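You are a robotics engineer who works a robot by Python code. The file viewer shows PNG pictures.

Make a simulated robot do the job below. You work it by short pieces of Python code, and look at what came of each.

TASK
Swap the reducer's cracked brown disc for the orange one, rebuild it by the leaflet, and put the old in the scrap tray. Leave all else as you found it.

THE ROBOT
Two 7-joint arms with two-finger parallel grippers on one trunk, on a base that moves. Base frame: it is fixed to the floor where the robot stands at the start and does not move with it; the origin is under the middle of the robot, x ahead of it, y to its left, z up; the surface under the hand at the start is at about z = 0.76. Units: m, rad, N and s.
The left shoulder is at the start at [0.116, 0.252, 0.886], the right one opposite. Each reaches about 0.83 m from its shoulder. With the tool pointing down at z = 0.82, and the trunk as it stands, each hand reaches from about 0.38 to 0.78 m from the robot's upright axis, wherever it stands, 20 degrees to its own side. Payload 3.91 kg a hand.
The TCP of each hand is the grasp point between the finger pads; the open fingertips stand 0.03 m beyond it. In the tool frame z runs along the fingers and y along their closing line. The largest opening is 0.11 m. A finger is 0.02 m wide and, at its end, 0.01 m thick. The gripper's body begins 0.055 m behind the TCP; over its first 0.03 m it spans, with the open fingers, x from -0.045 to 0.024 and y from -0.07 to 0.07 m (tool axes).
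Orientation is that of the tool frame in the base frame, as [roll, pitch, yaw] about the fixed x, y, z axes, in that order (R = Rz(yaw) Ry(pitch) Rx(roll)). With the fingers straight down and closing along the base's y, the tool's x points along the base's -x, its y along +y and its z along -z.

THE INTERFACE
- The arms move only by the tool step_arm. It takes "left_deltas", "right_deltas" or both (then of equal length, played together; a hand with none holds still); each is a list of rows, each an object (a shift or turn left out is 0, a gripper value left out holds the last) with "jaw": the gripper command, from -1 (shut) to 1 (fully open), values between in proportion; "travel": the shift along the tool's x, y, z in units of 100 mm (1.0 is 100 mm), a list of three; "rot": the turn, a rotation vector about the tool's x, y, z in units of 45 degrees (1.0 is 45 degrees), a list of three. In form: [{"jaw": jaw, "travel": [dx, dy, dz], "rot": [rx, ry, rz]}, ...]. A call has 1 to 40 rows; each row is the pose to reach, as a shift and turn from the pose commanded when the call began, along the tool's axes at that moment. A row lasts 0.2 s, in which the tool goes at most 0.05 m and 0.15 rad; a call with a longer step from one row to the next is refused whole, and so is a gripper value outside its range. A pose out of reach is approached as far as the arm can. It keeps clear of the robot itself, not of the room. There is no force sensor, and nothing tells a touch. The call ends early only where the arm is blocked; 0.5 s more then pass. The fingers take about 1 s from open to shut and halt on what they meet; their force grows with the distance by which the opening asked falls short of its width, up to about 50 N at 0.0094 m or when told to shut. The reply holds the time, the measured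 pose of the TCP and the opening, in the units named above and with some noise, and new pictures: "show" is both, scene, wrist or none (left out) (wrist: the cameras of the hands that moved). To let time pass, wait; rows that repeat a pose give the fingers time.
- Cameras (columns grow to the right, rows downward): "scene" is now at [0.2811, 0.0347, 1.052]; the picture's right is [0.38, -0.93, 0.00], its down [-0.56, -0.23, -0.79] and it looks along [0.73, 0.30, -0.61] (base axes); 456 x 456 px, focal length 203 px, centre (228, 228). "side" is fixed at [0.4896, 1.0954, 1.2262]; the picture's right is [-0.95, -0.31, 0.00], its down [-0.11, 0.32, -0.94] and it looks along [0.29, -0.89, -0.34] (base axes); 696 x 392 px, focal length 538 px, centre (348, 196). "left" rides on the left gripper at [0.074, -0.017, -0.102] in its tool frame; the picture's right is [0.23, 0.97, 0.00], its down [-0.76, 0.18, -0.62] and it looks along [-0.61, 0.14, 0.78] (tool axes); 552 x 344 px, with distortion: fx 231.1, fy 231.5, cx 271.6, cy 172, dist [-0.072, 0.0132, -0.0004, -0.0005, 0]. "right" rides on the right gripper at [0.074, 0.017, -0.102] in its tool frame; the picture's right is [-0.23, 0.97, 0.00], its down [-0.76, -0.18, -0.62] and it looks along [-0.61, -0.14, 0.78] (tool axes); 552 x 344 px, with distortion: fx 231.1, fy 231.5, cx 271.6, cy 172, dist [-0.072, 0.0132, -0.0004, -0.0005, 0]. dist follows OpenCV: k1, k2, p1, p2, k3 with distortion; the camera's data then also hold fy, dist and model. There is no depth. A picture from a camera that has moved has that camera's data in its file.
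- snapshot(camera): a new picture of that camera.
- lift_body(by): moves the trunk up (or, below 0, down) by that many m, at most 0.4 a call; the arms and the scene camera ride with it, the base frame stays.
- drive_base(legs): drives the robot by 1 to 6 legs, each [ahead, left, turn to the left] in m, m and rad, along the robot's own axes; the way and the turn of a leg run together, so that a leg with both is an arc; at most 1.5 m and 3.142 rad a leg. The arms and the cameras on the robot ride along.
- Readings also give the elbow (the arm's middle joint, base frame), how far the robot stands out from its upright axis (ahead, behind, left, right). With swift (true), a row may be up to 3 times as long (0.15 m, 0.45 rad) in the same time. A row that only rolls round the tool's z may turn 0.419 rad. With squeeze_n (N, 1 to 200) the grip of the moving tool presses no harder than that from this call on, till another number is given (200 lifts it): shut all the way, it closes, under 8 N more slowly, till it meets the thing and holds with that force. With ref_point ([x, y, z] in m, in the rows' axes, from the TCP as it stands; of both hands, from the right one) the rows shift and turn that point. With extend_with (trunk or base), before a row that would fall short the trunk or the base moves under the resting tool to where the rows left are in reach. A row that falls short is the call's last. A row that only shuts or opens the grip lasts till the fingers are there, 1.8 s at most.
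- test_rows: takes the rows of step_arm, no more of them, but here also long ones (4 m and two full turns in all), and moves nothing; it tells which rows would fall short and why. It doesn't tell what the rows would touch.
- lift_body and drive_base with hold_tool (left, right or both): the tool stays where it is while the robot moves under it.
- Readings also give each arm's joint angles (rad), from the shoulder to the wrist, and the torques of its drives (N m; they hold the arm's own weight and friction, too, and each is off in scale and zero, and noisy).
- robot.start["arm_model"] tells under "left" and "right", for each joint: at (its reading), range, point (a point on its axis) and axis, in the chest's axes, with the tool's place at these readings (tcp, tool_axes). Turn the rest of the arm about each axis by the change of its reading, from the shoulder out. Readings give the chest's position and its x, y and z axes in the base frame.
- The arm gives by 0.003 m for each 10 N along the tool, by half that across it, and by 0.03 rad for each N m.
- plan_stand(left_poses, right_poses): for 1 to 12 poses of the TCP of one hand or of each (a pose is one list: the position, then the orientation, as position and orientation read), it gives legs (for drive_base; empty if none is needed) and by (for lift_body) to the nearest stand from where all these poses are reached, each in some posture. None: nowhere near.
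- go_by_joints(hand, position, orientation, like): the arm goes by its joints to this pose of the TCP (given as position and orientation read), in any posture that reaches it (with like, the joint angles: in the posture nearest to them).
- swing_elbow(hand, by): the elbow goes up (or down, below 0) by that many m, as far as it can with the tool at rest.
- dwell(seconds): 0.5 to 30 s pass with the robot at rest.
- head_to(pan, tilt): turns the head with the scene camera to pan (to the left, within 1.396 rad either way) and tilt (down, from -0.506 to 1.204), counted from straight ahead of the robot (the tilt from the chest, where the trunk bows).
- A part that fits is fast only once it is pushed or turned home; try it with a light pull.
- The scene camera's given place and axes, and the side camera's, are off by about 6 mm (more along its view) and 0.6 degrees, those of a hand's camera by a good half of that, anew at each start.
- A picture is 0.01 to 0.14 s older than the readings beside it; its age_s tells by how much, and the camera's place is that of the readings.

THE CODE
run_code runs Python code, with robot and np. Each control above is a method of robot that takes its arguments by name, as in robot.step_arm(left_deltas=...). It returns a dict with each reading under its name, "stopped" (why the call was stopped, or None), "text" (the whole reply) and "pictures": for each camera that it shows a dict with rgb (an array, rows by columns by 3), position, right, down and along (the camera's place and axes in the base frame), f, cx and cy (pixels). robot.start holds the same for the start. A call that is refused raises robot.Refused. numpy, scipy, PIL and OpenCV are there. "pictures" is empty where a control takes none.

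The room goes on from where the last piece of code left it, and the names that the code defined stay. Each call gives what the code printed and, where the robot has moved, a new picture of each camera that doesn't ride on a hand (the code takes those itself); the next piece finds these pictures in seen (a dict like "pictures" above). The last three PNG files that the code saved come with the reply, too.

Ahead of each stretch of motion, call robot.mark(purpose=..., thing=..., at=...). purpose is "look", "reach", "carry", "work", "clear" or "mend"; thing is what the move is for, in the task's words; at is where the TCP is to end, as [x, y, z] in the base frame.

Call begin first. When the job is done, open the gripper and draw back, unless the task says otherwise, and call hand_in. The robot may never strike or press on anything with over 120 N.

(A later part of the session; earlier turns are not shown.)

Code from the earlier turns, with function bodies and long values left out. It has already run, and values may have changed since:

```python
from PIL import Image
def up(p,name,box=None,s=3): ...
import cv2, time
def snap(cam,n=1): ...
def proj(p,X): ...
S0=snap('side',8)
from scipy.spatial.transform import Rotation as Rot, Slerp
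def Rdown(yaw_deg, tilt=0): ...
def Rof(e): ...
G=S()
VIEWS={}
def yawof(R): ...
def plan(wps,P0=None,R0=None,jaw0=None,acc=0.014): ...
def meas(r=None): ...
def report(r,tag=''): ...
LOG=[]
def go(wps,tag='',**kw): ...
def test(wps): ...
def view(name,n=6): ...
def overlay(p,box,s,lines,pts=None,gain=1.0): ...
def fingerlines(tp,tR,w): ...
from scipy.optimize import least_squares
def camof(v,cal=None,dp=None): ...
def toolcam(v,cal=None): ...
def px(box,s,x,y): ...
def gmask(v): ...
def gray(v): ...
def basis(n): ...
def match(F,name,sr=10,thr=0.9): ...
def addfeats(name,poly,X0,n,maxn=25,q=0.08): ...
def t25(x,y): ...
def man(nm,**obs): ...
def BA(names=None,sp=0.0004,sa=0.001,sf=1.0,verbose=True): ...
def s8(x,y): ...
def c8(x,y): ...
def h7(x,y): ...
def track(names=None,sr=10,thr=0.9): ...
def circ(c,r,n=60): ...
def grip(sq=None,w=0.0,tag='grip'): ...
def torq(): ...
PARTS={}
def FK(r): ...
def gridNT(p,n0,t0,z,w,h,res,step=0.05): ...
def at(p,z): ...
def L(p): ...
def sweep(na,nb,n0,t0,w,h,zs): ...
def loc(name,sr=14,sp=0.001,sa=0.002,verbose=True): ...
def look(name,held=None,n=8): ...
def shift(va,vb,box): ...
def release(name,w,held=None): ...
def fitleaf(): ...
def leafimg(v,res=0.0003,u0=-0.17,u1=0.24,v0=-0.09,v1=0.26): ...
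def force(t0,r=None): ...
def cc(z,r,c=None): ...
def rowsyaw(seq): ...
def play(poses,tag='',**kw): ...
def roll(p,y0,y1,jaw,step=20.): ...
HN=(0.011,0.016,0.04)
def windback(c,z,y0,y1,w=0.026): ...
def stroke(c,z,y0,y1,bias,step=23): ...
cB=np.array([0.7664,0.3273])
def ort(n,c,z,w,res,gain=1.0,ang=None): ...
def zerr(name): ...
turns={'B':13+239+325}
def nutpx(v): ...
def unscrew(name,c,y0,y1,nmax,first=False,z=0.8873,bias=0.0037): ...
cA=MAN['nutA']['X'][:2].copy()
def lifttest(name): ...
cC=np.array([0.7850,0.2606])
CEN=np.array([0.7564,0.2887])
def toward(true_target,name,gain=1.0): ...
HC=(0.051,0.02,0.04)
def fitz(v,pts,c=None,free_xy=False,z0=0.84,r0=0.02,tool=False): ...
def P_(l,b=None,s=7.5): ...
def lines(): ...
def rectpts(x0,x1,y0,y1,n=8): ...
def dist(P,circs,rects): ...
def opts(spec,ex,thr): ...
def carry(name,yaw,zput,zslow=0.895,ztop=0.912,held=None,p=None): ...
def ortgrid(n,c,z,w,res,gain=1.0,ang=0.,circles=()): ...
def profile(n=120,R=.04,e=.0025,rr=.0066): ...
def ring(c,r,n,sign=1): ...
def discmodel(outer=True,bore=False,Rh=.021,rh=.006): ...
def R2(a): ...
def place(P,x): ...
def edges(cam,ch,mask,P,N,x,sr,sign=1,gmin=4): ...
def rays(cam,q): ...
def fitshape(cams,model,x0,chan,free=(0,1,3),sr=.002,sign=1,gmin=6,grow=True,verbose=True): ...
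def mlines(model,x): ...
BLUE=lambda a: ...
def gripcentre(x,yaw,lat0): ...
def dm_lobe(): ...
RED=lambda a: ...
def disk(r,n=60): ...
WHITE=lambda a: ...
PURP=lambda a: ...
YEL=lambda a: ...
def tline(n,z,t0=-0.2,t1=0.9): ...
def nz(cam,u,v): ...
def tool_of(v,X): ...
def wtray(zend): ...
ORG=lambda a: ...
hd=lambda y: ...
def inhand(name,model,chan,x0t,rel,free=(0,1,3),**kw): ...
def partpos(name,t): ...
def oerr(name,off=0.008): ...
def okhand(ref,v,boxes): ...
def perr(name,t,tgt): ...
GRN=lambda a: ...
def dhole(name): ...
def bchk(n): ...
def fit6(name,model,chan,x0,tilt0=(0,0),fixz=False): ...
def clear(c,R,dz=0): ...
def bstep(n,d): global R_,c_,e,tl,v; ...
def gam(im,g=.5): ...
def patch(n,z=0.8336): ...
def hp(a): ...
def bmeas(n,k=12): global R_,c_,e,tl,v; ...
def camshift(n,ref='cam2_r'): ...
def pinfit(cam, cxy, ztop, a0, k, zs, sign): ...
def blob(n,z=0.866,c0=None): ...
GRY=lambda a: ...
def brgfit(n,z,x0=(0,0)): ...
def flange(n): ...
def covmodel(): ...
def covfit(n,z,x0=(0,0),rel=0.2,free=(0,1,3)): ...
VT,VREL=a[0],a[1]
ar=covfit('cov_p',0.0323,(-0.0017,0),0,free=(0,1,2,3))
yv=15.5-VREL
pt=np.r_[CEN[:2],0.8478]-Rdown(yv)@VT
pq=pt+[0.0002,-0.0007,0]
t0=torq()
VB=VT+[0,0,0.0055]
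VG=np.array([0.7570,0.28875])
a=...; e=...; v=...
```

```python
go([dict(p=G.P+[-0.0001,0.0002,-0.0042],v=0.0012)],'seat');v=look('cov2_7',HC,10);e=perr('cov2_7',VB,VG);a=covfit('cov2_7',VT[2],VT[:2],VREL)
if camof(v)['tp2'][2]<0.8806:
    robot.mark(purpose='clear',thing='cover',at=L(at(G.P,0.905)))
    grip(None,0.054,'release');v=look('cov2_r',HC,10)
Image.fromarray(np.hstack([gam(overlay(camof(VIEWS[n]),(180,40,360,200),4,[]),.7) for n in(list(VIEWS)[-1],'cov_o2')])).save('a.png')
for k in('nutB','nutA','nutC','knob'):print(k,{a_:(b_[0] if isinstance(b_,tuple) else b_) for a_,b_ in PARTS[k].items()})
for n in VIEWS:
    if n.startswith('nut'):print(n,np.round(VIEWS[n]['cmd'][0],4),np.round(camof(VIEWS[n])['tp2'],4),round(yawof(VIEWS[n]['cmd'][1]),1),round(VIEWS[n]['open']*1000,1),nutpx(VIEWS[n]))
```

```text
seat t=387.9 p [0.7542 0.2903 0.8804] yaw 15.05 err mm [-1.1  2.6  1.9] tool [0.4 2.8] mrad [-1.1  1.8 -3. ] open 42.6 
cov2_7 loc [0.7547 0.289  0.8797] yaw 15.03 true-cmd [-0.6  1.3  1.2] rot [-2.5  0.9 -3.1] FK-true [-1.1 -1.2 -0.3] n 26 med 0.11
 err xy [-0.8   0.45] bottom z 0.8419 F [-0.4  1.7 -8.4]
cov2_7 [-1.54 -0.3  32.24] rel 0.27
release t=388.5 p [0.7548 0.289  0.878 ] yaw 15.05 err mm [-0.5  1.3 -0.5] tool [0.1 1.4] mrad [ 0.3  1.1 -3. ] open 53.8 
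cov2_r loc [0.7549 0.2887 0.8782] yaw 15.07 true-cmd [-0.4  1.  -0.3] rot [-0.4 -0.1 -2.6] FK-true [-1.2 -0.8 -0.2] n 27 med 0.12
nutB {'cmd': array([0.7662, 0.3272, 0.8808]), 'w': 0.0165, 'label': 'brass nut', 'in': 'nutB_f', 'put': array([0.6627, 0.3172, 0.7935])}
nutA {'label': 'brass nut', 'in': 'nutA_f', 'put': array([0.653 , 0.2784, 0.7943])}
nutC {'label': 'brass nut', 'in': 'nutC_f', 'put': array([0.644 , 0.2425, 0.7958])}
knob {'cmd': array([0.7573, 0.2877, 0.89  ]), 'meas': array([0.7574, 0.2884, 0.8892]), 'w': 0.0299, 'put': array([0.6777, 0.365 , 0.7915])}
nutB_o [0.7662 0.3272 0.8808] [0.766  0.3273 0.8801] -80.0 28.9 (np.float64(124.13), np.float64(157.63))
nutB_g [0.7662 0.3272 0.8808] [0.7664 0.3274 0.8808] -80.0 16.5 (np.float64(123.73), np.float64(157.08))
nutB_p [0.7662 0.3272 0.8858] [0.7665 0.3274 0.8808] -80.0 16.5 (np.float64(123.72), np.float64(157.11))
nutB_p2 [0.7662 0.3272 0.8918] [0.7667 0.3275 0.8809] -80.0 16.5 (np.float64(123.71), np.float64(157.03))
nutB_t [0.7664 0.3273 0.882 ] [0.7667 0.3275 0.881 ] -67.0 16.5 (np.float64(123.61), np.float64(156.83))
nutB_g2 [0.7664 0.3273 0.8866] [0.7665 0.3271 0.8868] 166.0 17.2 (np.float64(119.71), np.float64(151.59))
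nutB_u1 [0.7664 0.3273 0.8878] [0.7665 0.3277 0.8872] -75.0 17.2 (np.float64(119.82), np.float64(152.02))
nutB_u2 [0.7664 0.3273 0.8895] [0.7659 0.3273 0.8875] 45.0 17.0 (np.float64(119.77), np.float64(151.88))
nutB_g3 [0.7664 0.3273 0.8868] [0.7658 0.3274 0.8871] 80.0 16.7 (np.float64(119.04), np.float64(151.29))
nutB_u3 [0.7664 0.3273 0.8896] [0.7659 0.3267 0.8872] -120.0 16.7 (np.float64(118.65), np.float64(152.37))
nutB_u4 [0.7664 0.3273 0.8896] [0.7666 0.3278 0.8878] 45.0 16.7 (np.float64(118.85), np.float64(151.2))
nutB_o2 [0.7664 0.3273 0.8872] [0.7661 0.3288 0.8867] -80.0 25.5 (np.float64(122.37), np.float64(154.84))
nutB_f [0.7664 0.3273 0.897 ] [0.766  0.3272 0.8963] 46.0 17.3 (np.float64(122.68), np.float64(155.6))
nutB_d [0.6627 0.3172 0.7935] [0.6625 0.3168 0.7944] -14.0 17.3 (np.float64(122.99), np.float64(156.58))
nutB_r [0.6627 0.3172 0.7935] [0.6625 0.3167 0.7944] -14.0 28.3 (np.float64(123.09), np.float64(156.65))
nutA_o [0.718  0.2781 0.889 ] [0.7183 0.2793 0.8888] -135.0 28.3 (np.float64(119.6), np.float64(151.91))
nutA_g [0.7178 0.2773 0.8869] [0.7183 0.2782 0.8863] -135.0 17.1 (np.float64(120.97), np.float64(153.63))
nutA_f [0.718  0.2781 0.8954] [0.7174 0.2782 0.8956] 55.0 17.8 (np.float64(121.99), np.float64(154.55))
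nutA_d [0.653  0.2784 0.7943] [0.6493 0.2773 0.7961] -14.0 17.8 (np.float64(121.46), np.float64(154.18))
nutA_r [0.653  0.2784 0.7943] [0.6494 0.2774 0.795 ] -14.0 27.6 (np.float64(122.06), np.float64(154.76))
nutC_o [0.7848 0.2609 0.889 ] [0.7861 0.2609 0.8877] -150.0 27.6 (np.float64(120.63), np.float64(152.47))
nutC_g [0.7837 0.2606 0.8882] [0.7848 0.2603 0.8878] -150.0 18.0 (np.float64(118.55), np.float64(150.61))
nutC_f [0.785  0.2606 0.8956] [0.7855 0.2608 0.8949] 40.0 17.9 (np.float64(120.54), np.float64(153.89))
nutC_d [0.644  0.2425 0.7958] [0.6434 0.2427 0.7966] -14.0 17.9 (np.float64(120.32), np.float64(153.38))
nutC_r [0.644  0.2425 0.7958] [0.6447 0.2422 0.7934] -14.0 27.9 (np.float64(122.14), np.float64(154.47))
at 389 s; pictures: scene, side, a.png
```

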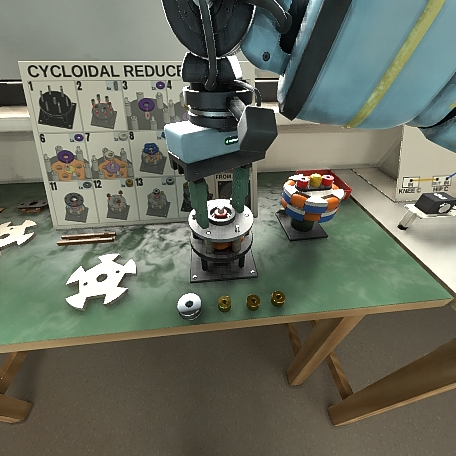

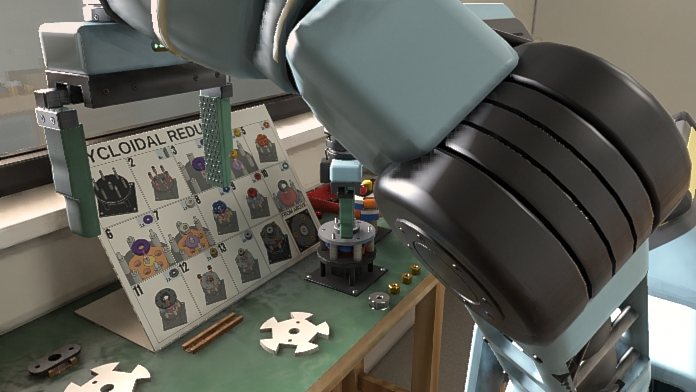

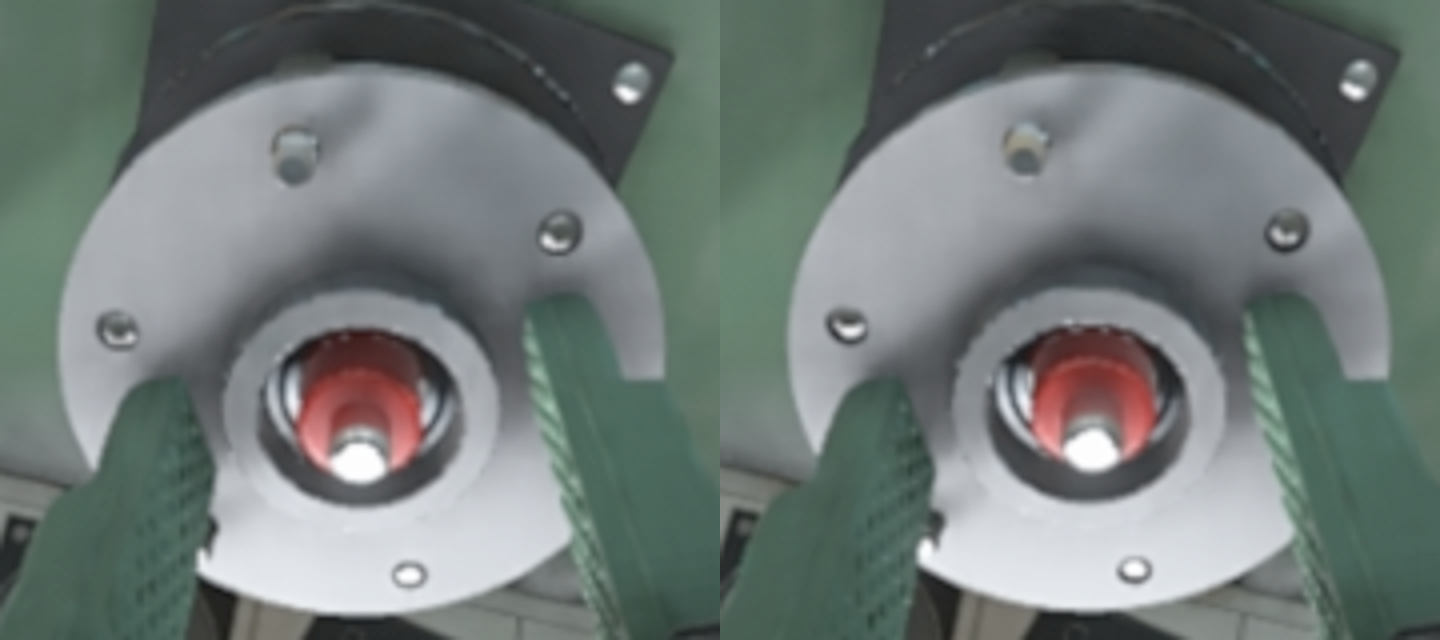

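```python
i0=[i for i,e_ in enumerate(LOG) if np.hypot(*(e_[1][:2]-cB[:2]))<0.002][0]
for tag,P_,R_2,r_ in LOG[i0:i0+95]:
    if P_[2]>0.87:
        p_=np.array(r_['right_position']);er=Rot.from_matrix(Rof(r_['right_orientation'])@R_2.T).as_rotvec()*1000
        print(tag[:12].ljust(12),'%.1f'%r_['time_s'],np.round(P_*1000,1),'yaw %.0f'%yawof(R_2),'z %.1f'%(p_[2]*1000),'lag %.0f'%er[2],'q7 %.2f'%r_['right_joint angles'][6],'t7 %.2f'%r_['right_joint torques'][6],'w %.1f'%(r_['right_opening']*1000))
print(turns)
```

```text
hover B      18.4 [766.  327.2 905. ] yaw -80 z 904.6 lag -1 q7 -0.74 t7 -0.03 w 28.9
at B         19.5 [766.2 327.2 880.8] yaw -80 z 880.2 lag 1 q7 -0.73 t7 0.16 w 28.9
grip         20.0 [766.2 327.2 880.8] yaw -80 z 880.9 lag -1 q7 -0.72 t7 0.06 w 16.5
pull         20.6 [766.2 327.2 885.8] yaw -80 z 880.9 lag -1 q7 -0.72 t7 -0.05 w 16.5
pull         21.2 [766.2 327.2 888.8] yaw -80 z 880.9 lag -5 q7 -0.72 t7 0.02 w 16.5
pull         21.9 [766.2 327.2 891.8] yaw -80 z 881.0 lag -5 q7 -0.72 t7 -0.05 w 16.5
ease         22.8 [766.2 327.2 881.2] yaw -80 z 880.9 lag -7 q7 -0.73 t7 -0.09 w 16.5
twist        23.7 [766.4 327.3 882. ] yaw -74 z 881.0 lag -5 q7 -0.83 t7 -0.09 w 16.5
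twist        24.7 [766.4 327.3 882. ] yaw -67 z 881.0 lag -10 q7 -0.94 t7 -0.10 w 16.5
wind back    28.0 [766.4 327.3 889.2] yaw 166 z 889.4 lag -2 q7 1.21 t7 0.06 w 25.6
down         28.6 [766.4 327.3 886.6] yaw 166 z 886.9 lag 0 q7 1.21 t7 0.01 w 25.4
grip         29.5 [766.4 327.3 886.6] yaw 166 z 886.9 lag -2 q7 1.22 t7 0.04 w 17.2
turn         31.7 [766.4 327.3 887.8] yaw -75 z 887.3 lag 1 q7 -0.80 t7 0.06 w 17.2
turn         33.7 [766.4 327.3 889.5] yaw 45 z 886.4 lag 2 q7 -2.88 t7 0.01 w 17.0
wind back    37.9 [766.4 327.3 886.8] yaw 80 z 886.4 lag 1 q7 2.71 t7 0.05 w 26.2
grip         39.1 [766.4 327.3 886.8] yaw 80 z 886.8 lag -1 q7 2.71 t7 0.09 w 16.7
turn         41.3 [766.4 327.3 889.6] yaw -120 z 886.1 lag 2 q7 -0.01 t7 0.05 w 16.7
turn         43.4 [766.4 327.3 889.6] yaw 45 z 885.9 lag 1 q7 -2.87 t7 0.05 w 16.7
wind back    45.8 [766.4 327.3 887.2] yaw -80 z 885.8 lag -2 q7 -0.72 t7 0.10 w 25.5
wind back    48.2 [766.4 327.3 887.2] yaw 75 z 886.0 lag -0 q7 2.78 t7 0.09 w 25.5
grip         49.4 [766.4 327.3 887.2] yaw 75 z 887.6 lag -0 q7 2.78 t7 0.23 w 17.9
turn         51.8 [766.4 327.3 890.7] yaw -120 z 888.0 lag -0 q7 -0.01 t7 0.04 w 17.8
turn         54.0 [766.4 327.3 890.7] yaw 45 z 889.0 lag 4 q7 -2.88 t7 0.06 w 16.8
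wind back    58.2 [766.4 327.3 887.2] yaw 75 z 885.9 lag -7 q7 2.80 t7 0.06 w 25.9
grip         59.2 [766.4 327.3 887.2] yaw 75 z 885.9 lag -0 q7 2.80 t7 0.13 w 17.8
turn         61.6 [766.4 327.3 890.7] yaw -120 z 887.0 lag -4 q7 -0.00 t7 -0.05 w 17.8
turn         64.0 [766.4 327.3 890.7] yaw 45 z 888.3 lag -2 q7 -2.88 t7 0.04 w 16.8
pull         64.6 [766.4 327.3 893.7] yaw 45 z 888.3 lag -2 q7 -2.88 t7 0.00 w 16.8
ease         65.0 [766.4 327.3 889. ] yaw 45 z 888.3 lag -2 q7 -2.88 t7 0.17 w 16.8
wind back    69.2 [766.4 327.3 887.3] yaw 72 z 887.6 lag -6 q7 2.86 t7 0.10 w 25.9
grip         70.2 [766.4 327.3 887.3] yaw 72 z 887.7 lag -4 q7 2.85 t7 0.08 w 18.0
turn         74.1 [766.4 327.3 891. ] yaw 46 z 888.5 lag 2 q7 -2.90 t7 0.14 w 18.0
wind back    78.4 [766.4 327.3 887.3] yaw 72 z 886.3 lag -5 q7 2.83 t7 0.04 w 26.2
grip         79.4 [766.4 327.3 887.3] yaw 72 z 886.4 lag 4 q7 2.83 t7 0.12 w 17.3
turn         83.2 [766.4 327.3 891. ] yaw 46 z 890.3 lag -1 q7 -2.89 t7 0.11 w 17.3
lift         84.0 [766.4 327.3 897. ] yaw 46 z 895.2 lag -2 q7 -2.89 t7 0.04 w 17.3
at A         92.9 [718.  278.1 889. ] yaw -135 z 888.8 lag 1 q7 0.28 t7 0.05 w 28.3
adj          93.6 [717.8 277.3 886.9] yaw -135 z 886.4 lag 1 q7 0.28 t7 0.06 w 28.3
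grip         94.5 [717.8 277.3 886.9] yaw -135 z 886.3 lag 1 q7 0.28 t7 0.05 w 17.1
turn         97.0 [718.  278.1 888.9] yaw 55 z 886.9 lag 2 q7 -2.95 t7 0.01 w 16.6
wind back    101.2 [718.  278.1 887.2] yaw 81 z 888.0 lag 1 q7 2.78 t7 0.09 w 25.5
grip         102.1 [718.  278.1 887.2] yaw 81 z 887.9 lag -1 q7 2.78 t7 0.12 w 17.6
turn         105.9 [718.  278.1 890.2] yaw 55 z 888.1 lag 1 q7 -2.96 t7 0.07 w 17.6
wind back    110.2 [718.  278.1 887.2] yaw 81 z 887.1 lag -5 q7 2.77 t7 0.21 w 25.7
grip         111.4 [718.  278.1 887.2] yaw 81 z 887.1 lag 2 q7 2.77 t7 0.04 w 17.2
turn         115.3 [718.  278.1 890.2] yaw 55 z 888.0 lag -0 q7 -2.96 t7 0.07 w 16.7
wind back    119.6 [718.  278.1 887.2] yaw 81 z 886.6 lag -6 q7 2.79 t7 0.13 w 25.9
grip         120.3 [718.  278.1 887.2] yaw 81 z 886.7 lag -1 q7 2.79 t7 0.11 w 17.8
turn         124.3 [718.  278.1 891.4] yaw 55 z 888.6 lag 6 q7 -2.96 t7 0.07 w 17.7
wind back    128.5 [718.  278.1 887.2] yaw 81 z 886.7 lag -1 q7 2.78 t7 0.10 w 25.7
grip         129.5 [718.  278.1 887.2] yaw 81 z 886.7 lag -1 q7 2.78 t7 0.06 w 17.8
turn         133.4 [718.  278.1 891.4] yaw 55 z 890.8 lag -0 q7 -2.96 t7 0.05 w 17.8
lift         134.0 [718.  278.1 895.4] yaw 55 z 894.2 lag -1 q7 -2.96 t7 0.10 w 17.8
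at C         143.4 [784.8 260.9 889. ] yaw -150 z 886.6 lag 2 q7 0.30 t7 0.12 w 27.6
adj          143.8 [783.7 260.6 888.2] yaw -150 z 887.8 lag 1 q7 0.31 t7 0.04 w 27.6
grip         144.6 [783.7 260.6 888.2] yaw -150 z 888.0 lag 1 q7 0.31 t7 -0.01 w 18.0
turn         147.0 [785.  260.6 889.5] yaw 40 z 888.7 lag -1 q7 -2.94 t7 0.08 w 16.8
wind back    151.3 [785.  260.6 887.6] yaw 66 z 886.3 lag -3 q7 2.81 t7 0.10 w 25.9
grip         152.3 [785.  260.6 887.6] yaw 66 z 887.7 lag 1 q7 2.81 t7 0.05 w 17.9
turn         156.2 [785.  260.6 891.6] yaw 40 z 888.9 lag 7 q7 -2.94 t7 0.10 w 17.9
wind back    160.4 [785.  260.6 887.6] yaw 66 z 887.3 lag -4 q7 2.81 t7 0.04 w 25.8
grip         161.4 [785.  260.6 887.6] yaw 66 z 888.1 lag 3 q7 2.80 t7 0.11 w 17.4
turn         165.2 [785.  260.6 891.6] yaw 40 z 889.8 lag -3 q7 -2.93 t7 0.09 w 16.8
wind back    169.3 [785.  260.6 887.6] yaw 66 z 886.7 lag 4 q7 2.79 t7 0.70 w 25.9
grip         170.4 [785.  260.6 887.6] yaw 66 z 887.6 lag -4 q7 2.80 t7 0.12 w 16.6
turn         174.2 [785.  260.6 891.6] yaw 40 z 889.1 lag -2 q7 -2.93 t7 0.12 w 16.7
wind back    178.5 [785.  260.6 887.6] yaw 66 z 887.7 lag -4 q7 2.81 t7 0.13 w 25.8
grip         179.4 [785.  260.6 887.6] yaw 66 z 887.8 lag -0 q7 2.81 t7 0.06 w 17.9
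turn         183.2 [785.  260.6 891.6] yaw 40 z 889.9 lag 2 q7 -2.94 t7 0.13 w 17.9
lift         183.9 [785.  260.6 895.6] yaw 40 z 894.2 lag -4 q7 -2.94 t7 0.12 w 17.9
at cover     190.5 [756.4 288.7 890. ] yaw 16 z 889.6 lag -3 q7 -2.38 t7 0.07 w 53.8
down         191.2 [755.7 288.1 879.7] yaw 16 z 879.8 lag -3 q7 -2.37 t7 0.08 w 53.8
grip         192.3 [755.7 288.1 879.7] yaw 16 z 879.9 lag -3 q7 -2.37 t7 0.10 w 42.6
lift         193.2 [755.7 288.1 885.7] yaw 16 z 887.1 lag -3 q7 -2.38 t7 0.04 w 42.6
over bearing 200.4 [756.4 288.7 895. ] yaw 16 z 893.7 lag -4 q7 -2.38 t7 0.15 w 43.1
down         201.5 [755.8 288.2 871.4] yaw 16 z 869.4 lag -4 q7 -2.37 t7 0.10 w 43.1
grip         202.6 [755.8 288.2 871.4] yaw 16 z 869.4 lag -4 q7 -2.37 t7 0.08 w 31.0
lift         203.7 [755.8 288.2 878.4] yaw 16 z 879.0 lag -4 q7 -2.37 t7 0.03 w 31.0
over carrier 210.7 [756.4 288.7 893. ] yaw 16 z 892.1 lag -2 q7 -2.38 t7 0.09 w 32.8
down         211.7 [755.3 287.9 872.8] yaw 16 z 872.6 lag -2 q7 -2.37 t7 0.11 w 32.8
grip         213.0 [755.3 287.9 872.8] yaw 16 z 872.9 lag -2 q7 -2.37 t7 0.12 w 18.5
lift         214.7 [755.8 288.4 900.8] yaw 16 z 899.6 lag -2 q7 -2.39 t7 0.12 w 18.5
over blue    220.4 [756.4 288.7 893. ] yaw 16 z 892.5 lag 2 q7 -2.38 t7 0.11 w 80.3
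{'B': 1905, 'A': 1526, 'C': 1526}
at 389 s; pictures: none, as the robot has not moved
```

```python
def nutfit(n,ztool):
    v=VIEWS[n];vv=dict(v);vv['tp']=np.zeros(3);vv['tR']=Rdown(0);vv['dp']=np.zeros(6);c=camof(vv)
    a=v['rgb'].astype(float);y=(a[...,0]-a[...,2])/(a.sum(-1)+10);u0=proj(c,np.array([[0,0,-ztool-.006]]))[0]
    m=cv2.morphologyEx((y>0.15).astype(np.uint8),cv2.MORPH_CLOSE,np.ones((3,3),np.uint8));k,lab,st,ce=cv2.connectedComponentsWithStats(m)
    j=min((i for i in range(1,k) if st[i,4]>120),key=lambda i:np.hypot(*(ce[i]-u0)));pts=np.argwhere(lab==j)[:,::-1].astype(np.int32);H=cv2.convexHull(pts)[:,0].astype(float)
    t=np.linspace(0,2*np.pi,72);dirs=np.c_[np.cos(t),np.sin(t)];hs=(H@dirs.T).max(0)
    def f(q):
        X=np.vstack([np.c_[q[0]/1e3+q[2]/1e3*np.cos(t),q[1]/1e3+q[2]/1e3*np.sin(t),np.full(72,-ztool-h)] for h in(0.0005,0.0128)]);return (proj(c,X)@dirs.T).max(0)-hs
    q=least_squares(f,[0,0,9.3],loss='cauchy',f_scale=.5).x;r=Rdown(0).T@np.array([q[0]/1e3,q[1]/1e3,-ztool]);print(n,'nut tool',np.round(r*1000,2),'r %.2f'%q[2]);return r
for n,c_n in(('nutB_o',cB),('nutB_g',cB),('nutA_o',cA),('nutA_g',cA),('nutC_o',cC),('nutC_g',cC)):
    tt=tool_of(VIEWS[n],np.r_[c_n[:2],0.8615]);nutfit(n,tt[2]);print('    expected',np.round(tt*1000,2))
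def fetch(name,p,z0=0.906):
    robot.mark(purpose='reach',thing='brass nut',at=L(at(p,0.7962)))
    go([dict(p=at(G.P,max(G.P[2]+.002,0.897)),v=0.012),dict(p=at(G.P,z0),v=0.02,r=0.005),dict(p=at(p,z0),yaw=-14,w=0.029,r=0.03),dict(p=at(p,0.812),v=0.03)],'to nut')
    v=view(name+'_h',8);return nutfit(name+'_h',v['tp'][2]-0.7731)
r=fetch('nC',np.array([0.6445,0.2424,0]))
up(VIEWS['nC_h'],'a.png',(190,50,350,200),5)
```

```text
nutB_o nut tool [-0.13  0.42 18.58] r 8.80
    expected [-0.1   0.34 18.58]
nutB_g nut tool [ 0.06  0.13 19.27] r 8.52
    expected [-0.04 -0.11 19.27]
nutA_o nut tool [-1.58  0.5  27.3 ] r 8.84
    expected [-1.02  0.71 27.3 ]
nutA_g nut tool [-1.22 -0.11 24.8 ] r 8.80
    expected [-0.19 -0.08 24.8 ]
nutC_o nut tool [-1.45  0.01 26.19] r 8.76
    expected [-1.02 -0.22 26.19]
nutC_g nut tool [ 0.09 -0.22 26.26] r 8.63
    expected [ 0.41 -0.11 26.26]
to nut t=391.2 p [0.6442 0.2446 0.8121] yaw -14.07 err mm [-0.3  2.2  0.1] tool [0.8 2.1] mrad [ 0.8  0.8 -1.2] open 28.6 
nC_h nut tool [ 0.01 -2.26 39.  ] r 8.48
at 391 s; pictures: scene, side, a.png
```

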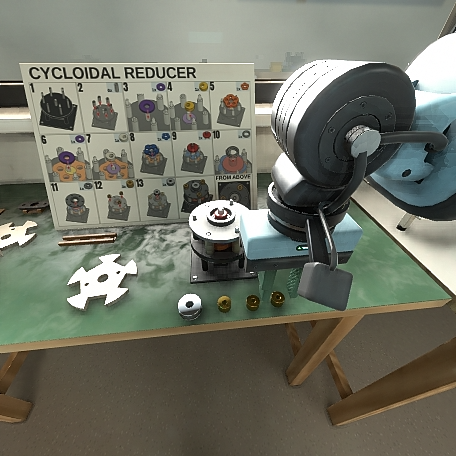

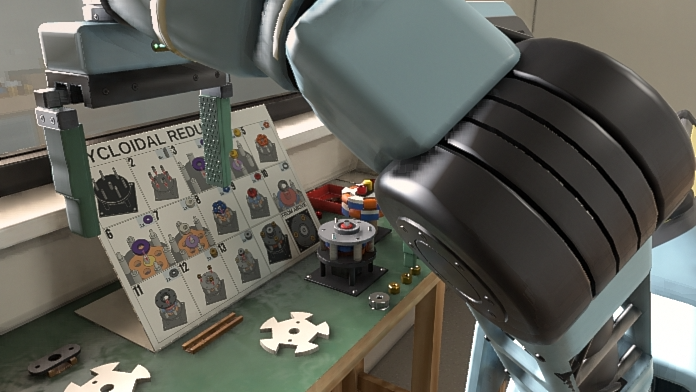

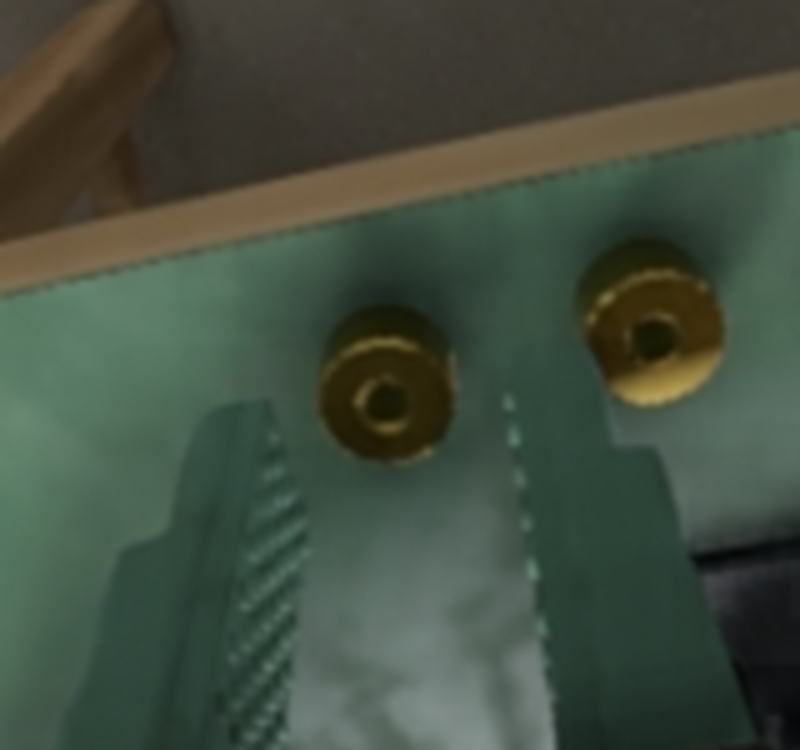

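```python
p1=G.P+Rdown(-14)@[0.0007,-0.0006,0]
go([dict(p=at(p1,0.806),w=0.025,v=0.004),dict(p=at(p1,0.7965),v=0.005)],'down')
v=view('nC_o',8);r=nutfit('nC_o',v['tp'][2]-0.7731)
if abs(r[0])<0.0016 and abs(r[1])<0.002:
    grip(35);v=view('nC_g',8);r=nutfit('nC_g',v['tp'][2]-0.7731);print(nutpx(v))
up(v,'a.png',(220,80,330,180),7)
```

```text
down t=392.5 p [0.6441 0.2436 0.7965] yaw -14.07 err mm [0.4 1.6 0. ] tool [-0.   1.7] mrad [ 0.8  0.8 -1.2] open 24.9 
nC_o nut tool [ 0.26 -1.7  23.4 ] r 9.03
grip t=393.5 p [0.6441 0.2437 0.7964] yaw -14.07 err mm [ 0.4  1.7 -0.1] tool [0.  1.8] mrad [ 0.8  0.8 -1.2] open 17.9 
nC_g nut tool [ 0.22 -0.03 23.3 ] r 8.92
(np.float64(119.74), np.float64(153.09))
at 394 s; pictures: scene, side, a.png
```

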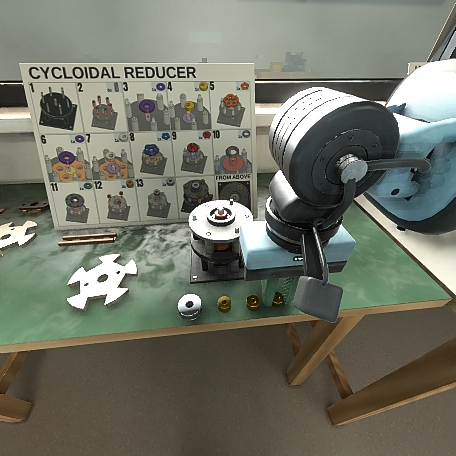

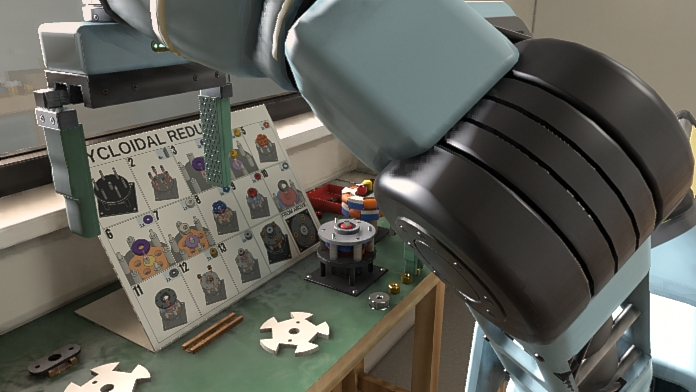

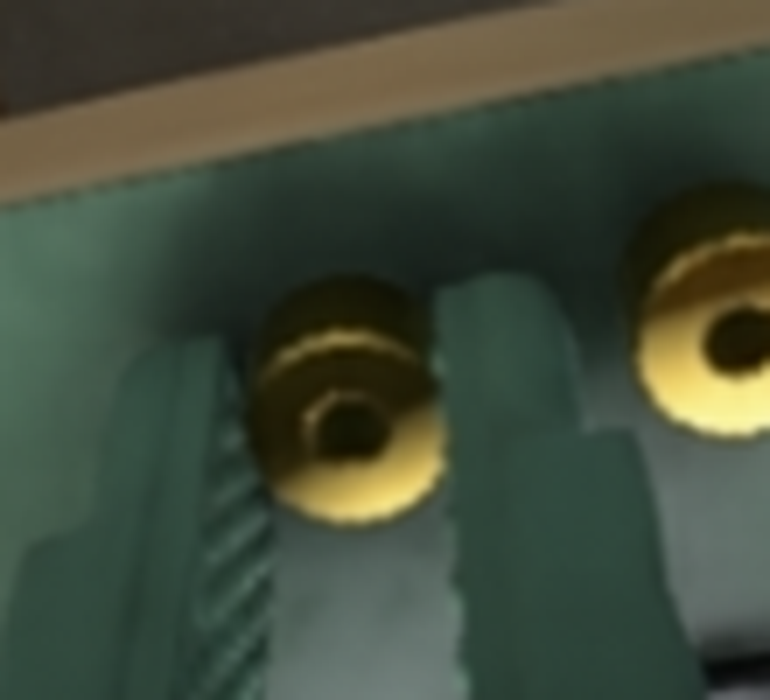

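```python
def tostud(name,c,yaw,NTv):
    pt=np.r_[c[:2],0.8527]-Rdown(yaw)@NTv
    robot.mark(purpose='carry',thing='brass nut',at=L(pt))
    pq=pt+[0,-0.0005,0];zh=0.8565+NTv[2]+0.0035
    go([dict(p=at(G.P,0.808),v=0.01),dict(p=at(G.P,0.912),v=0.035,r=0.02),dict(p=at(pq,0.912),yaw=yaw,v=0.035,r=0.008),dict(p=at(pq,zh),v=0.005)],'over stud')
    global t0
    v=look(name+'_1',HN,10);t0=torq();return perr(name+'_1',NTv,c)
NTv=np.array([0.0005,0,0.0366])
e=tostud('nC',cC,40,NTv);print(nutpx(VIEWS['nC_1']))
up(VIEWS['nC_1'],'a.png',(190,50,350,200),5)
```

```text
over stud t=397.0 p [0.7868 0.261  0.8956] yaw 40.20 err mm [ 1.4  0.6 -1. ] tool [-1.5 -0.5] mrad [-3.8  2.   3.5] open 17.9 
nC_1 loc [0.7858 0.2615 0.8956] yaw 40.16 true-cmd [ 0.4  1.1 -1. ] rot [-3.9  1.7  2.8] FK-true [ 0.7 -1.2  1.2] n 20 med 0.22
 err xy [0.34 0.43] bottom z 0.8590 F [0. 0. 0.]
(np.float64(119.94), np.float64(153.46))
at 397 s; pictures: scene, side, a.png
```

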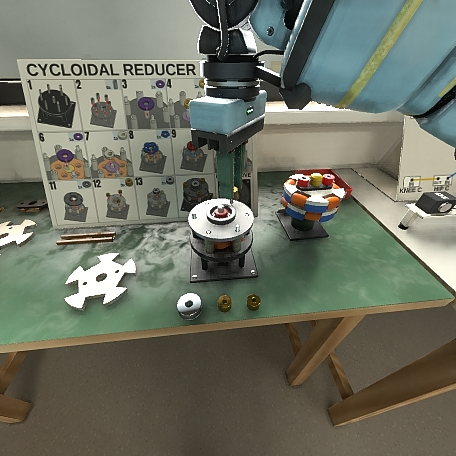

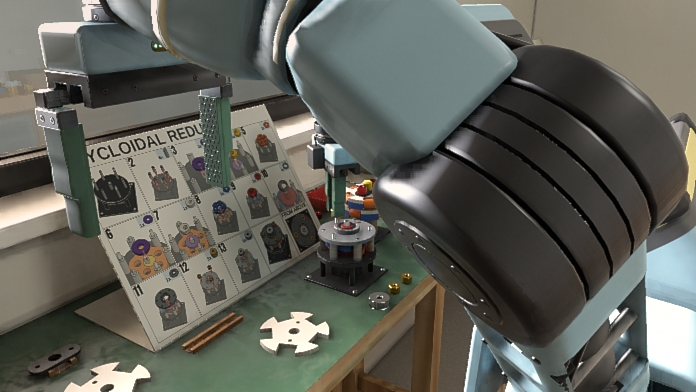

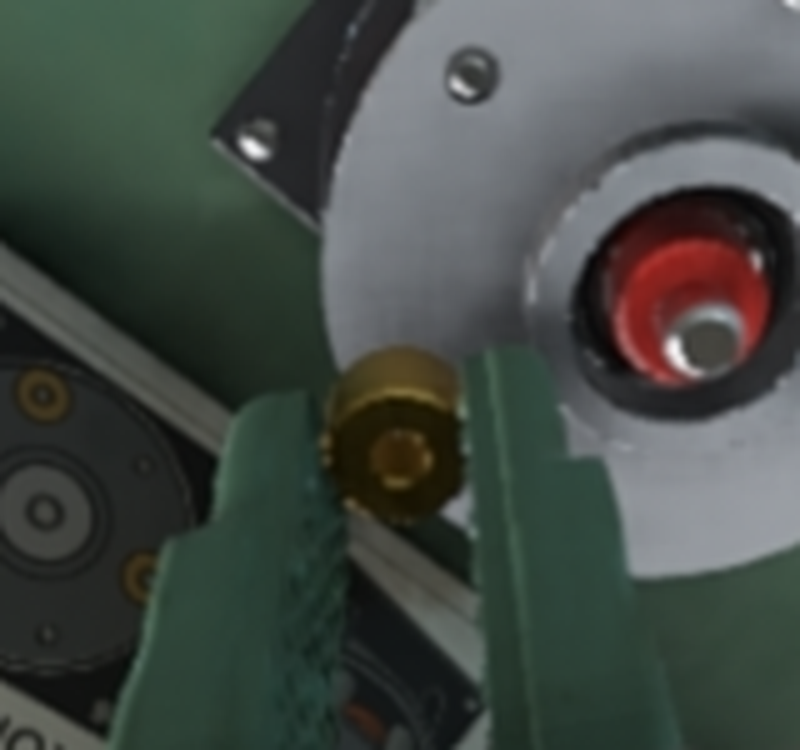

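```python
go([dict(p=G.P+[-e[0]*.6,-e[1]*.6,-0.0055],v=0.0015)],'on');v=look('nC_2',HN,8);e=perr('nC_2',NTv,cC);print(nutpx(v))
if camof(v)['tp2'][2]-G.P[2]<0.0008:
    go([dict(p=G.P+[-e[0]*.5,-e[1]*.5,-0.0032],v=0.0012)],'on');v=look('nC_3',HN,8);e=perr('nC_3',NTv,cC);print(nutpx(v))
S3=snap('side',16);Image.fromarray(np.hstack([overlay(s_,(322,205,362,245),16,[]) for s_ in(S3,S0)])).save('a.png')
```

```text
on t=398.1 p [0.7852 0.2613 0.8915] yaw 40.20 err mm [0.  1.1 0.4] tool [-0.7  0.9] mrad [-3.8  2.   3.5] open 17.9 
nC_2 loc [0.7855 0.2613 0.8912] yaw 40.21 true-cmd [0.3 1.1 0.1] rot [-4.4  1.6  3.6] FK-true [-0.  -0.1  0.9] n 18 med 0.20
 err xy [0.04 0.17] bottom z 0.8546 F [-0.5 -0.1 -0.7]
(np.float64(119.94), np.float64(153.17))
on t=398.9 p [0.7861 0.2617 0.8884] yaw 40.20 err mm [0.9 1.6 0.5] tool [-1.8  0.6] mrad [-3.   2.7  3.5] open 17.9 
nC_3 loc [0.7859 0.262  0.8884] yaw 40.26 true-cmd [0.7 1.9 0.5] rot [-3.2  2.6  4.5] FK-true [ 0.2 -1.2  0.4] n 19 med 0.13
 err xy [0.38 0.92] bottom z 0.8518 F [ 0.4 -1.3 -1.5]
(np.float64(119.83), np.float64(152.72))
at 399 s; pictures: scene, side, a.png
```

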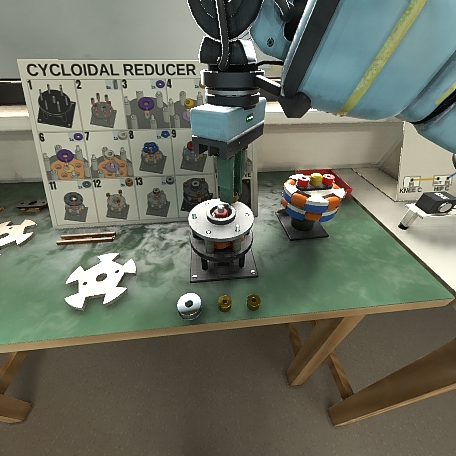

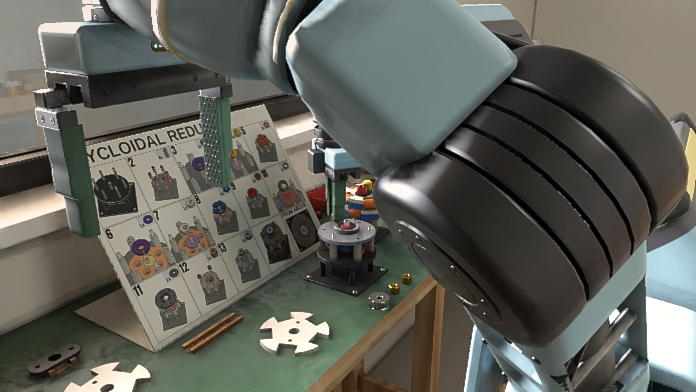

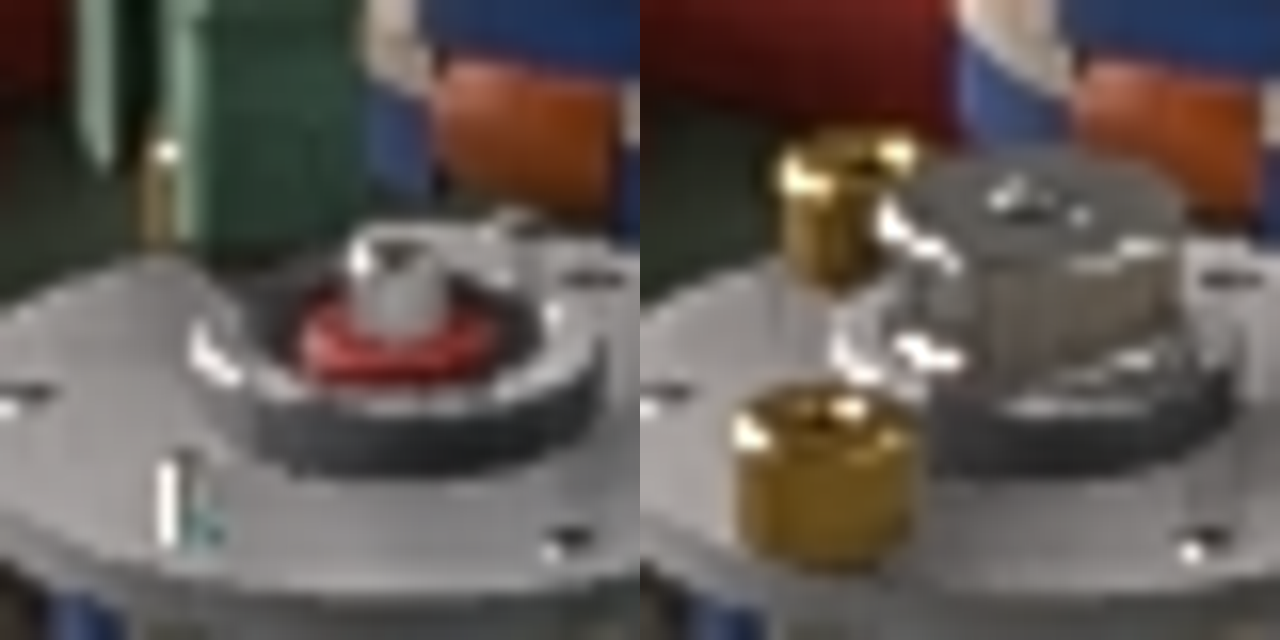

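```python
def cw(c,z0,z1,y0,y1,xo=0.,step=23.8,tag='screw'):
    n=int(np.ceil(abs(y1-y0)/step))+1;w=np.ones(n);w[0]=w[-1]=.5;s=np.cumsum(w)/w.sum()
    ps=[(np.r_[c[:2],z0+(z1-z0)*f]-Rdown(y0+(y1-y0)*f)@[xo,0,0],Rdown(y0+(y1-y0)*f),-1) for f in s]
    return play(ps,tag)
def nstat(name,zt=None):
    v=look(name,HN,6);c=camof(v);px_=nutpx(v);m=np.mean(px_);ztool=19.3-(m-140.4)/0.79 if zt is None else zt
    r=G.last;lag=Rot.from_matrix(meas()[1]@G.R.T).as_rotvec()[2]*1000
    print('   == TCP z %.4f zerr %.1f px %.2f -> top %.4f | t7 %.2f lag %.0f q7 %.2f'%(c['tp2'][2],(c['tp2'][2]-G.P[2])*1000,m,c['tp2'][2]-ztool/1000,r['right_joint torques'][6],lag,r['right_joint angles'][6]));return c['tp2'][2]-ztool/1000
robot.mark(purpose='work',thing='brass nut',at=L(np.r_[cC[:2],0.887]))
cw(cC,0.8870,0.8862,40,-294,0.0005);TURN={'C':334}
nstat('nC_s1',23.3)
S3=snap('side',16);Image.fromarray(np.hstack([overlay(s_,(322,205,362,245),16,[]) for s_ in(S3,S0)])).save('a.png')
```

```text
screw t=402.7 p [0.7845 0.2615 0.887 ] yaw 65.64 err mm [-0.7  0.4  0.8] tool [-0.1  0.8] mrad [-1.6  1.4 -6.3] open 17.9 
nC_s1 loc [0.7847 0.2611 0.8876] yaw 65.65 true-cmd [-0.5  0.   1.4] rot [-2.2  0.9 -6.1] FK-true [ 1.5  0.1 -0.3] n 5 med 0.16
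   == TCP z 0.8876 zerr 1.4 px 136.12 -> top 0.8643 | t7 0.11 lag -6 q7 2.81
at 403 s; pictures: scene, side, a.png
```

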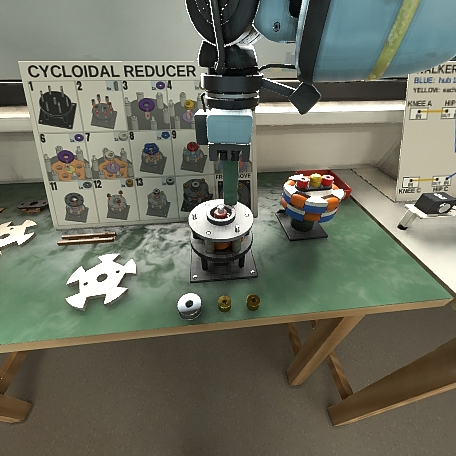

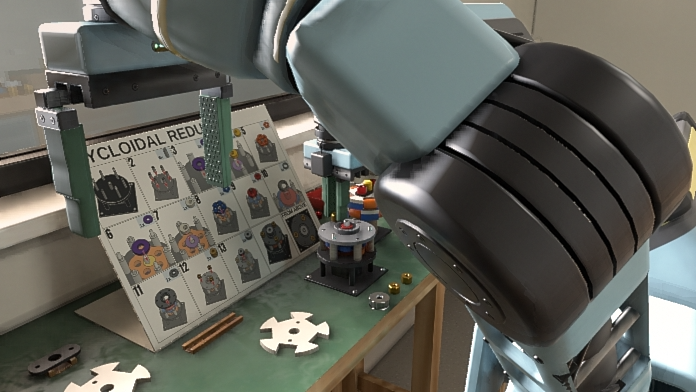

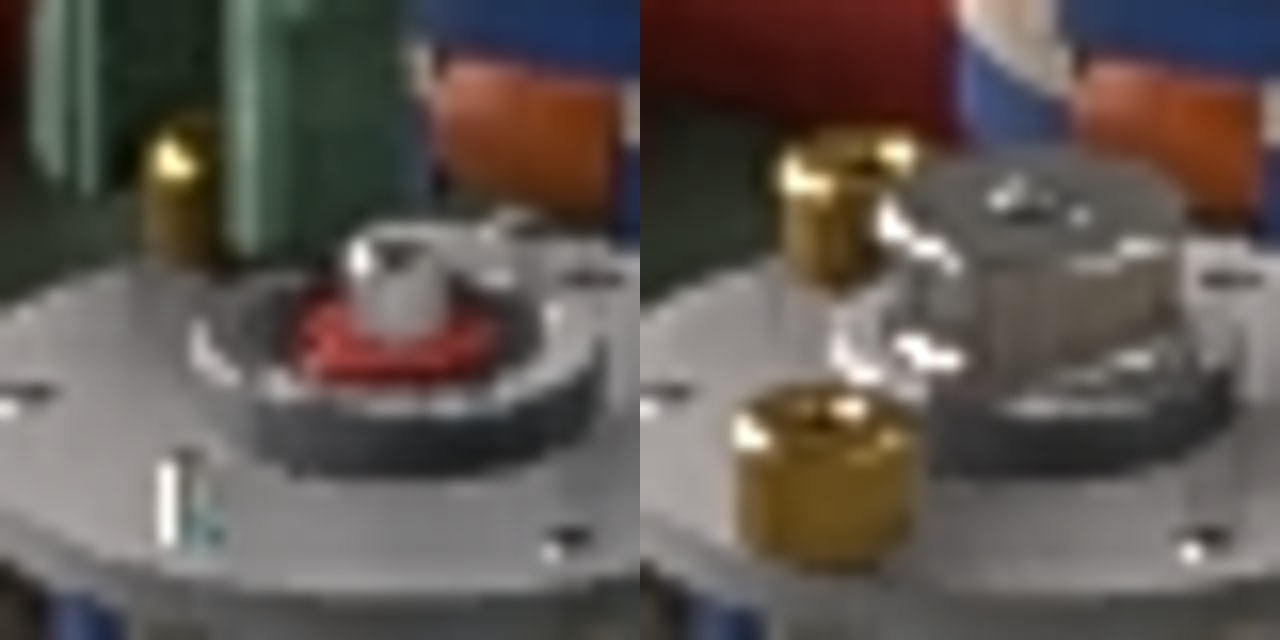

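```python
def cycle(key,c,y0,y1,k,yprev,zg=0.8884):
    windback(c,zg,yprev,y0);grip(35);top0=nstat('n%s_g%d'%(key,k))
    d=abs(y1-y0)/360*0.001;cw(c,zg-0.0004,zg-0.0006-d,y0,y1);TURN[key]+=abs(y1-y0);print('turned',TURN[key]);return nstat('n%s_s%d'%(key,k))
cycle('C',cC,40,-294,2,-294);cycle('C',cC,40,-294,3,-294)
S3=snap('side',16);Image.fromarray(np.hstack([overlay(s_,(322,205,362,245),16,[]) for s_ in(S3,S0)])).save('a.png')
```

```text
wind back t=406.9 p [0.7851 0.2595 0.8876] yaw 40.20 err mm [ 0.1 -1.1 -0.8] tool [ 0.6 -0.9] mrad [ 1.5 -2.7  3.5] open 26.1 
grip t=408.0 p [0.7849 0.26   0.8876] yaw 39.91 err mm [-0.1 -0.6 -0.8] tool [ 0.5 -0.4] mrad [ 1.7 -1.2 -1.5] open 16.9 
nC_g2 loc [0.7851 0.2612 0.8878] yaw 39.87 true-cmd [ 0.1  0.6 -0.6] rot [ 1.9 -1.8 -2.3] FK-true [ 0.7 -1.4 -1.1] n 19 med 0.19
   == TCP z 0.8878 zerr -0.6 px 136.43 -> top 0.8634 | t7 0.05 lag -2 q7 -2.93
screw t=411.8 p [0.7854 0.2604 0.8865] yaw 65.69 err mm [ 0.4 -0.2 -0.4] tool [ 0.  -0.4] mrad [ 1.1  2.4 -5.3] open 16.9 
turned 668
nC_s2 loc [0.7848 0.2607 0.8868] yaw 65.72 true-cmd [-0.2  0.1 -0. ] rot [ 0.7  2.3 -4.8] FK-true [-0.7  0.7 -1. ] n 5 med 0.18
   == TCP z 0.8868 zerr -0.0 px 136.32 -> top 0.8624 | t7 0.09 lag -5 q7 2.81
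wind back t=415.9 p [0.7838 0.263  0.8865] yaw 40.26 err mm [-1.2  2.4 -1.9] tool [-0.6  2.6] mrad [-3.7  3.4  4.5] open 25.9 
grip t=417.0 p [0.7858 0.2615 0.887 ] yaw 40.26 err mm [ 0.8  0.9 -1.4] tool [-1.2  0.2] mrad [-3.9  0.6  4.5] open 17.9 
nC_g3 loc [0.7855 0.2619 0.8871] yaw 40.22 true-cmd [ 0.5  1.3 -1.3] rot [-3.8  0.5  3.9] FK-true [ 0.6 -0.2 -1.4] n 19 med 0.18
   == TCP z 0.8871 zerr -1.3 px 135.55 -> top 0.8617 | t7 0.17 lag 4 q7 -2.94
screw t=420.8 p [0.7826 0.2592 0.887 ] yaw 65.69 err mm [-2.4 -1.4  0.1] tool [2.3 1.6] mrad [-6.3  7.9 -5.3] open 16.9 
turned 1002
nC_s3 loc [0.7832 0.2583 0.8876] yaw 65.70 true-cmd [-1.8 -2.3  0.7] rot [-7.1  7.3 -5.2] FK-true [ 1.1  0.4 -2.5] n 4 med 0.30
   == TCP z 0.8876 zerr 0.7 px 139.36 -> top 0.8670 | t7 0.22 lag -5 q7 2.80
at 421 s; pictures: scene, side, a.png
```

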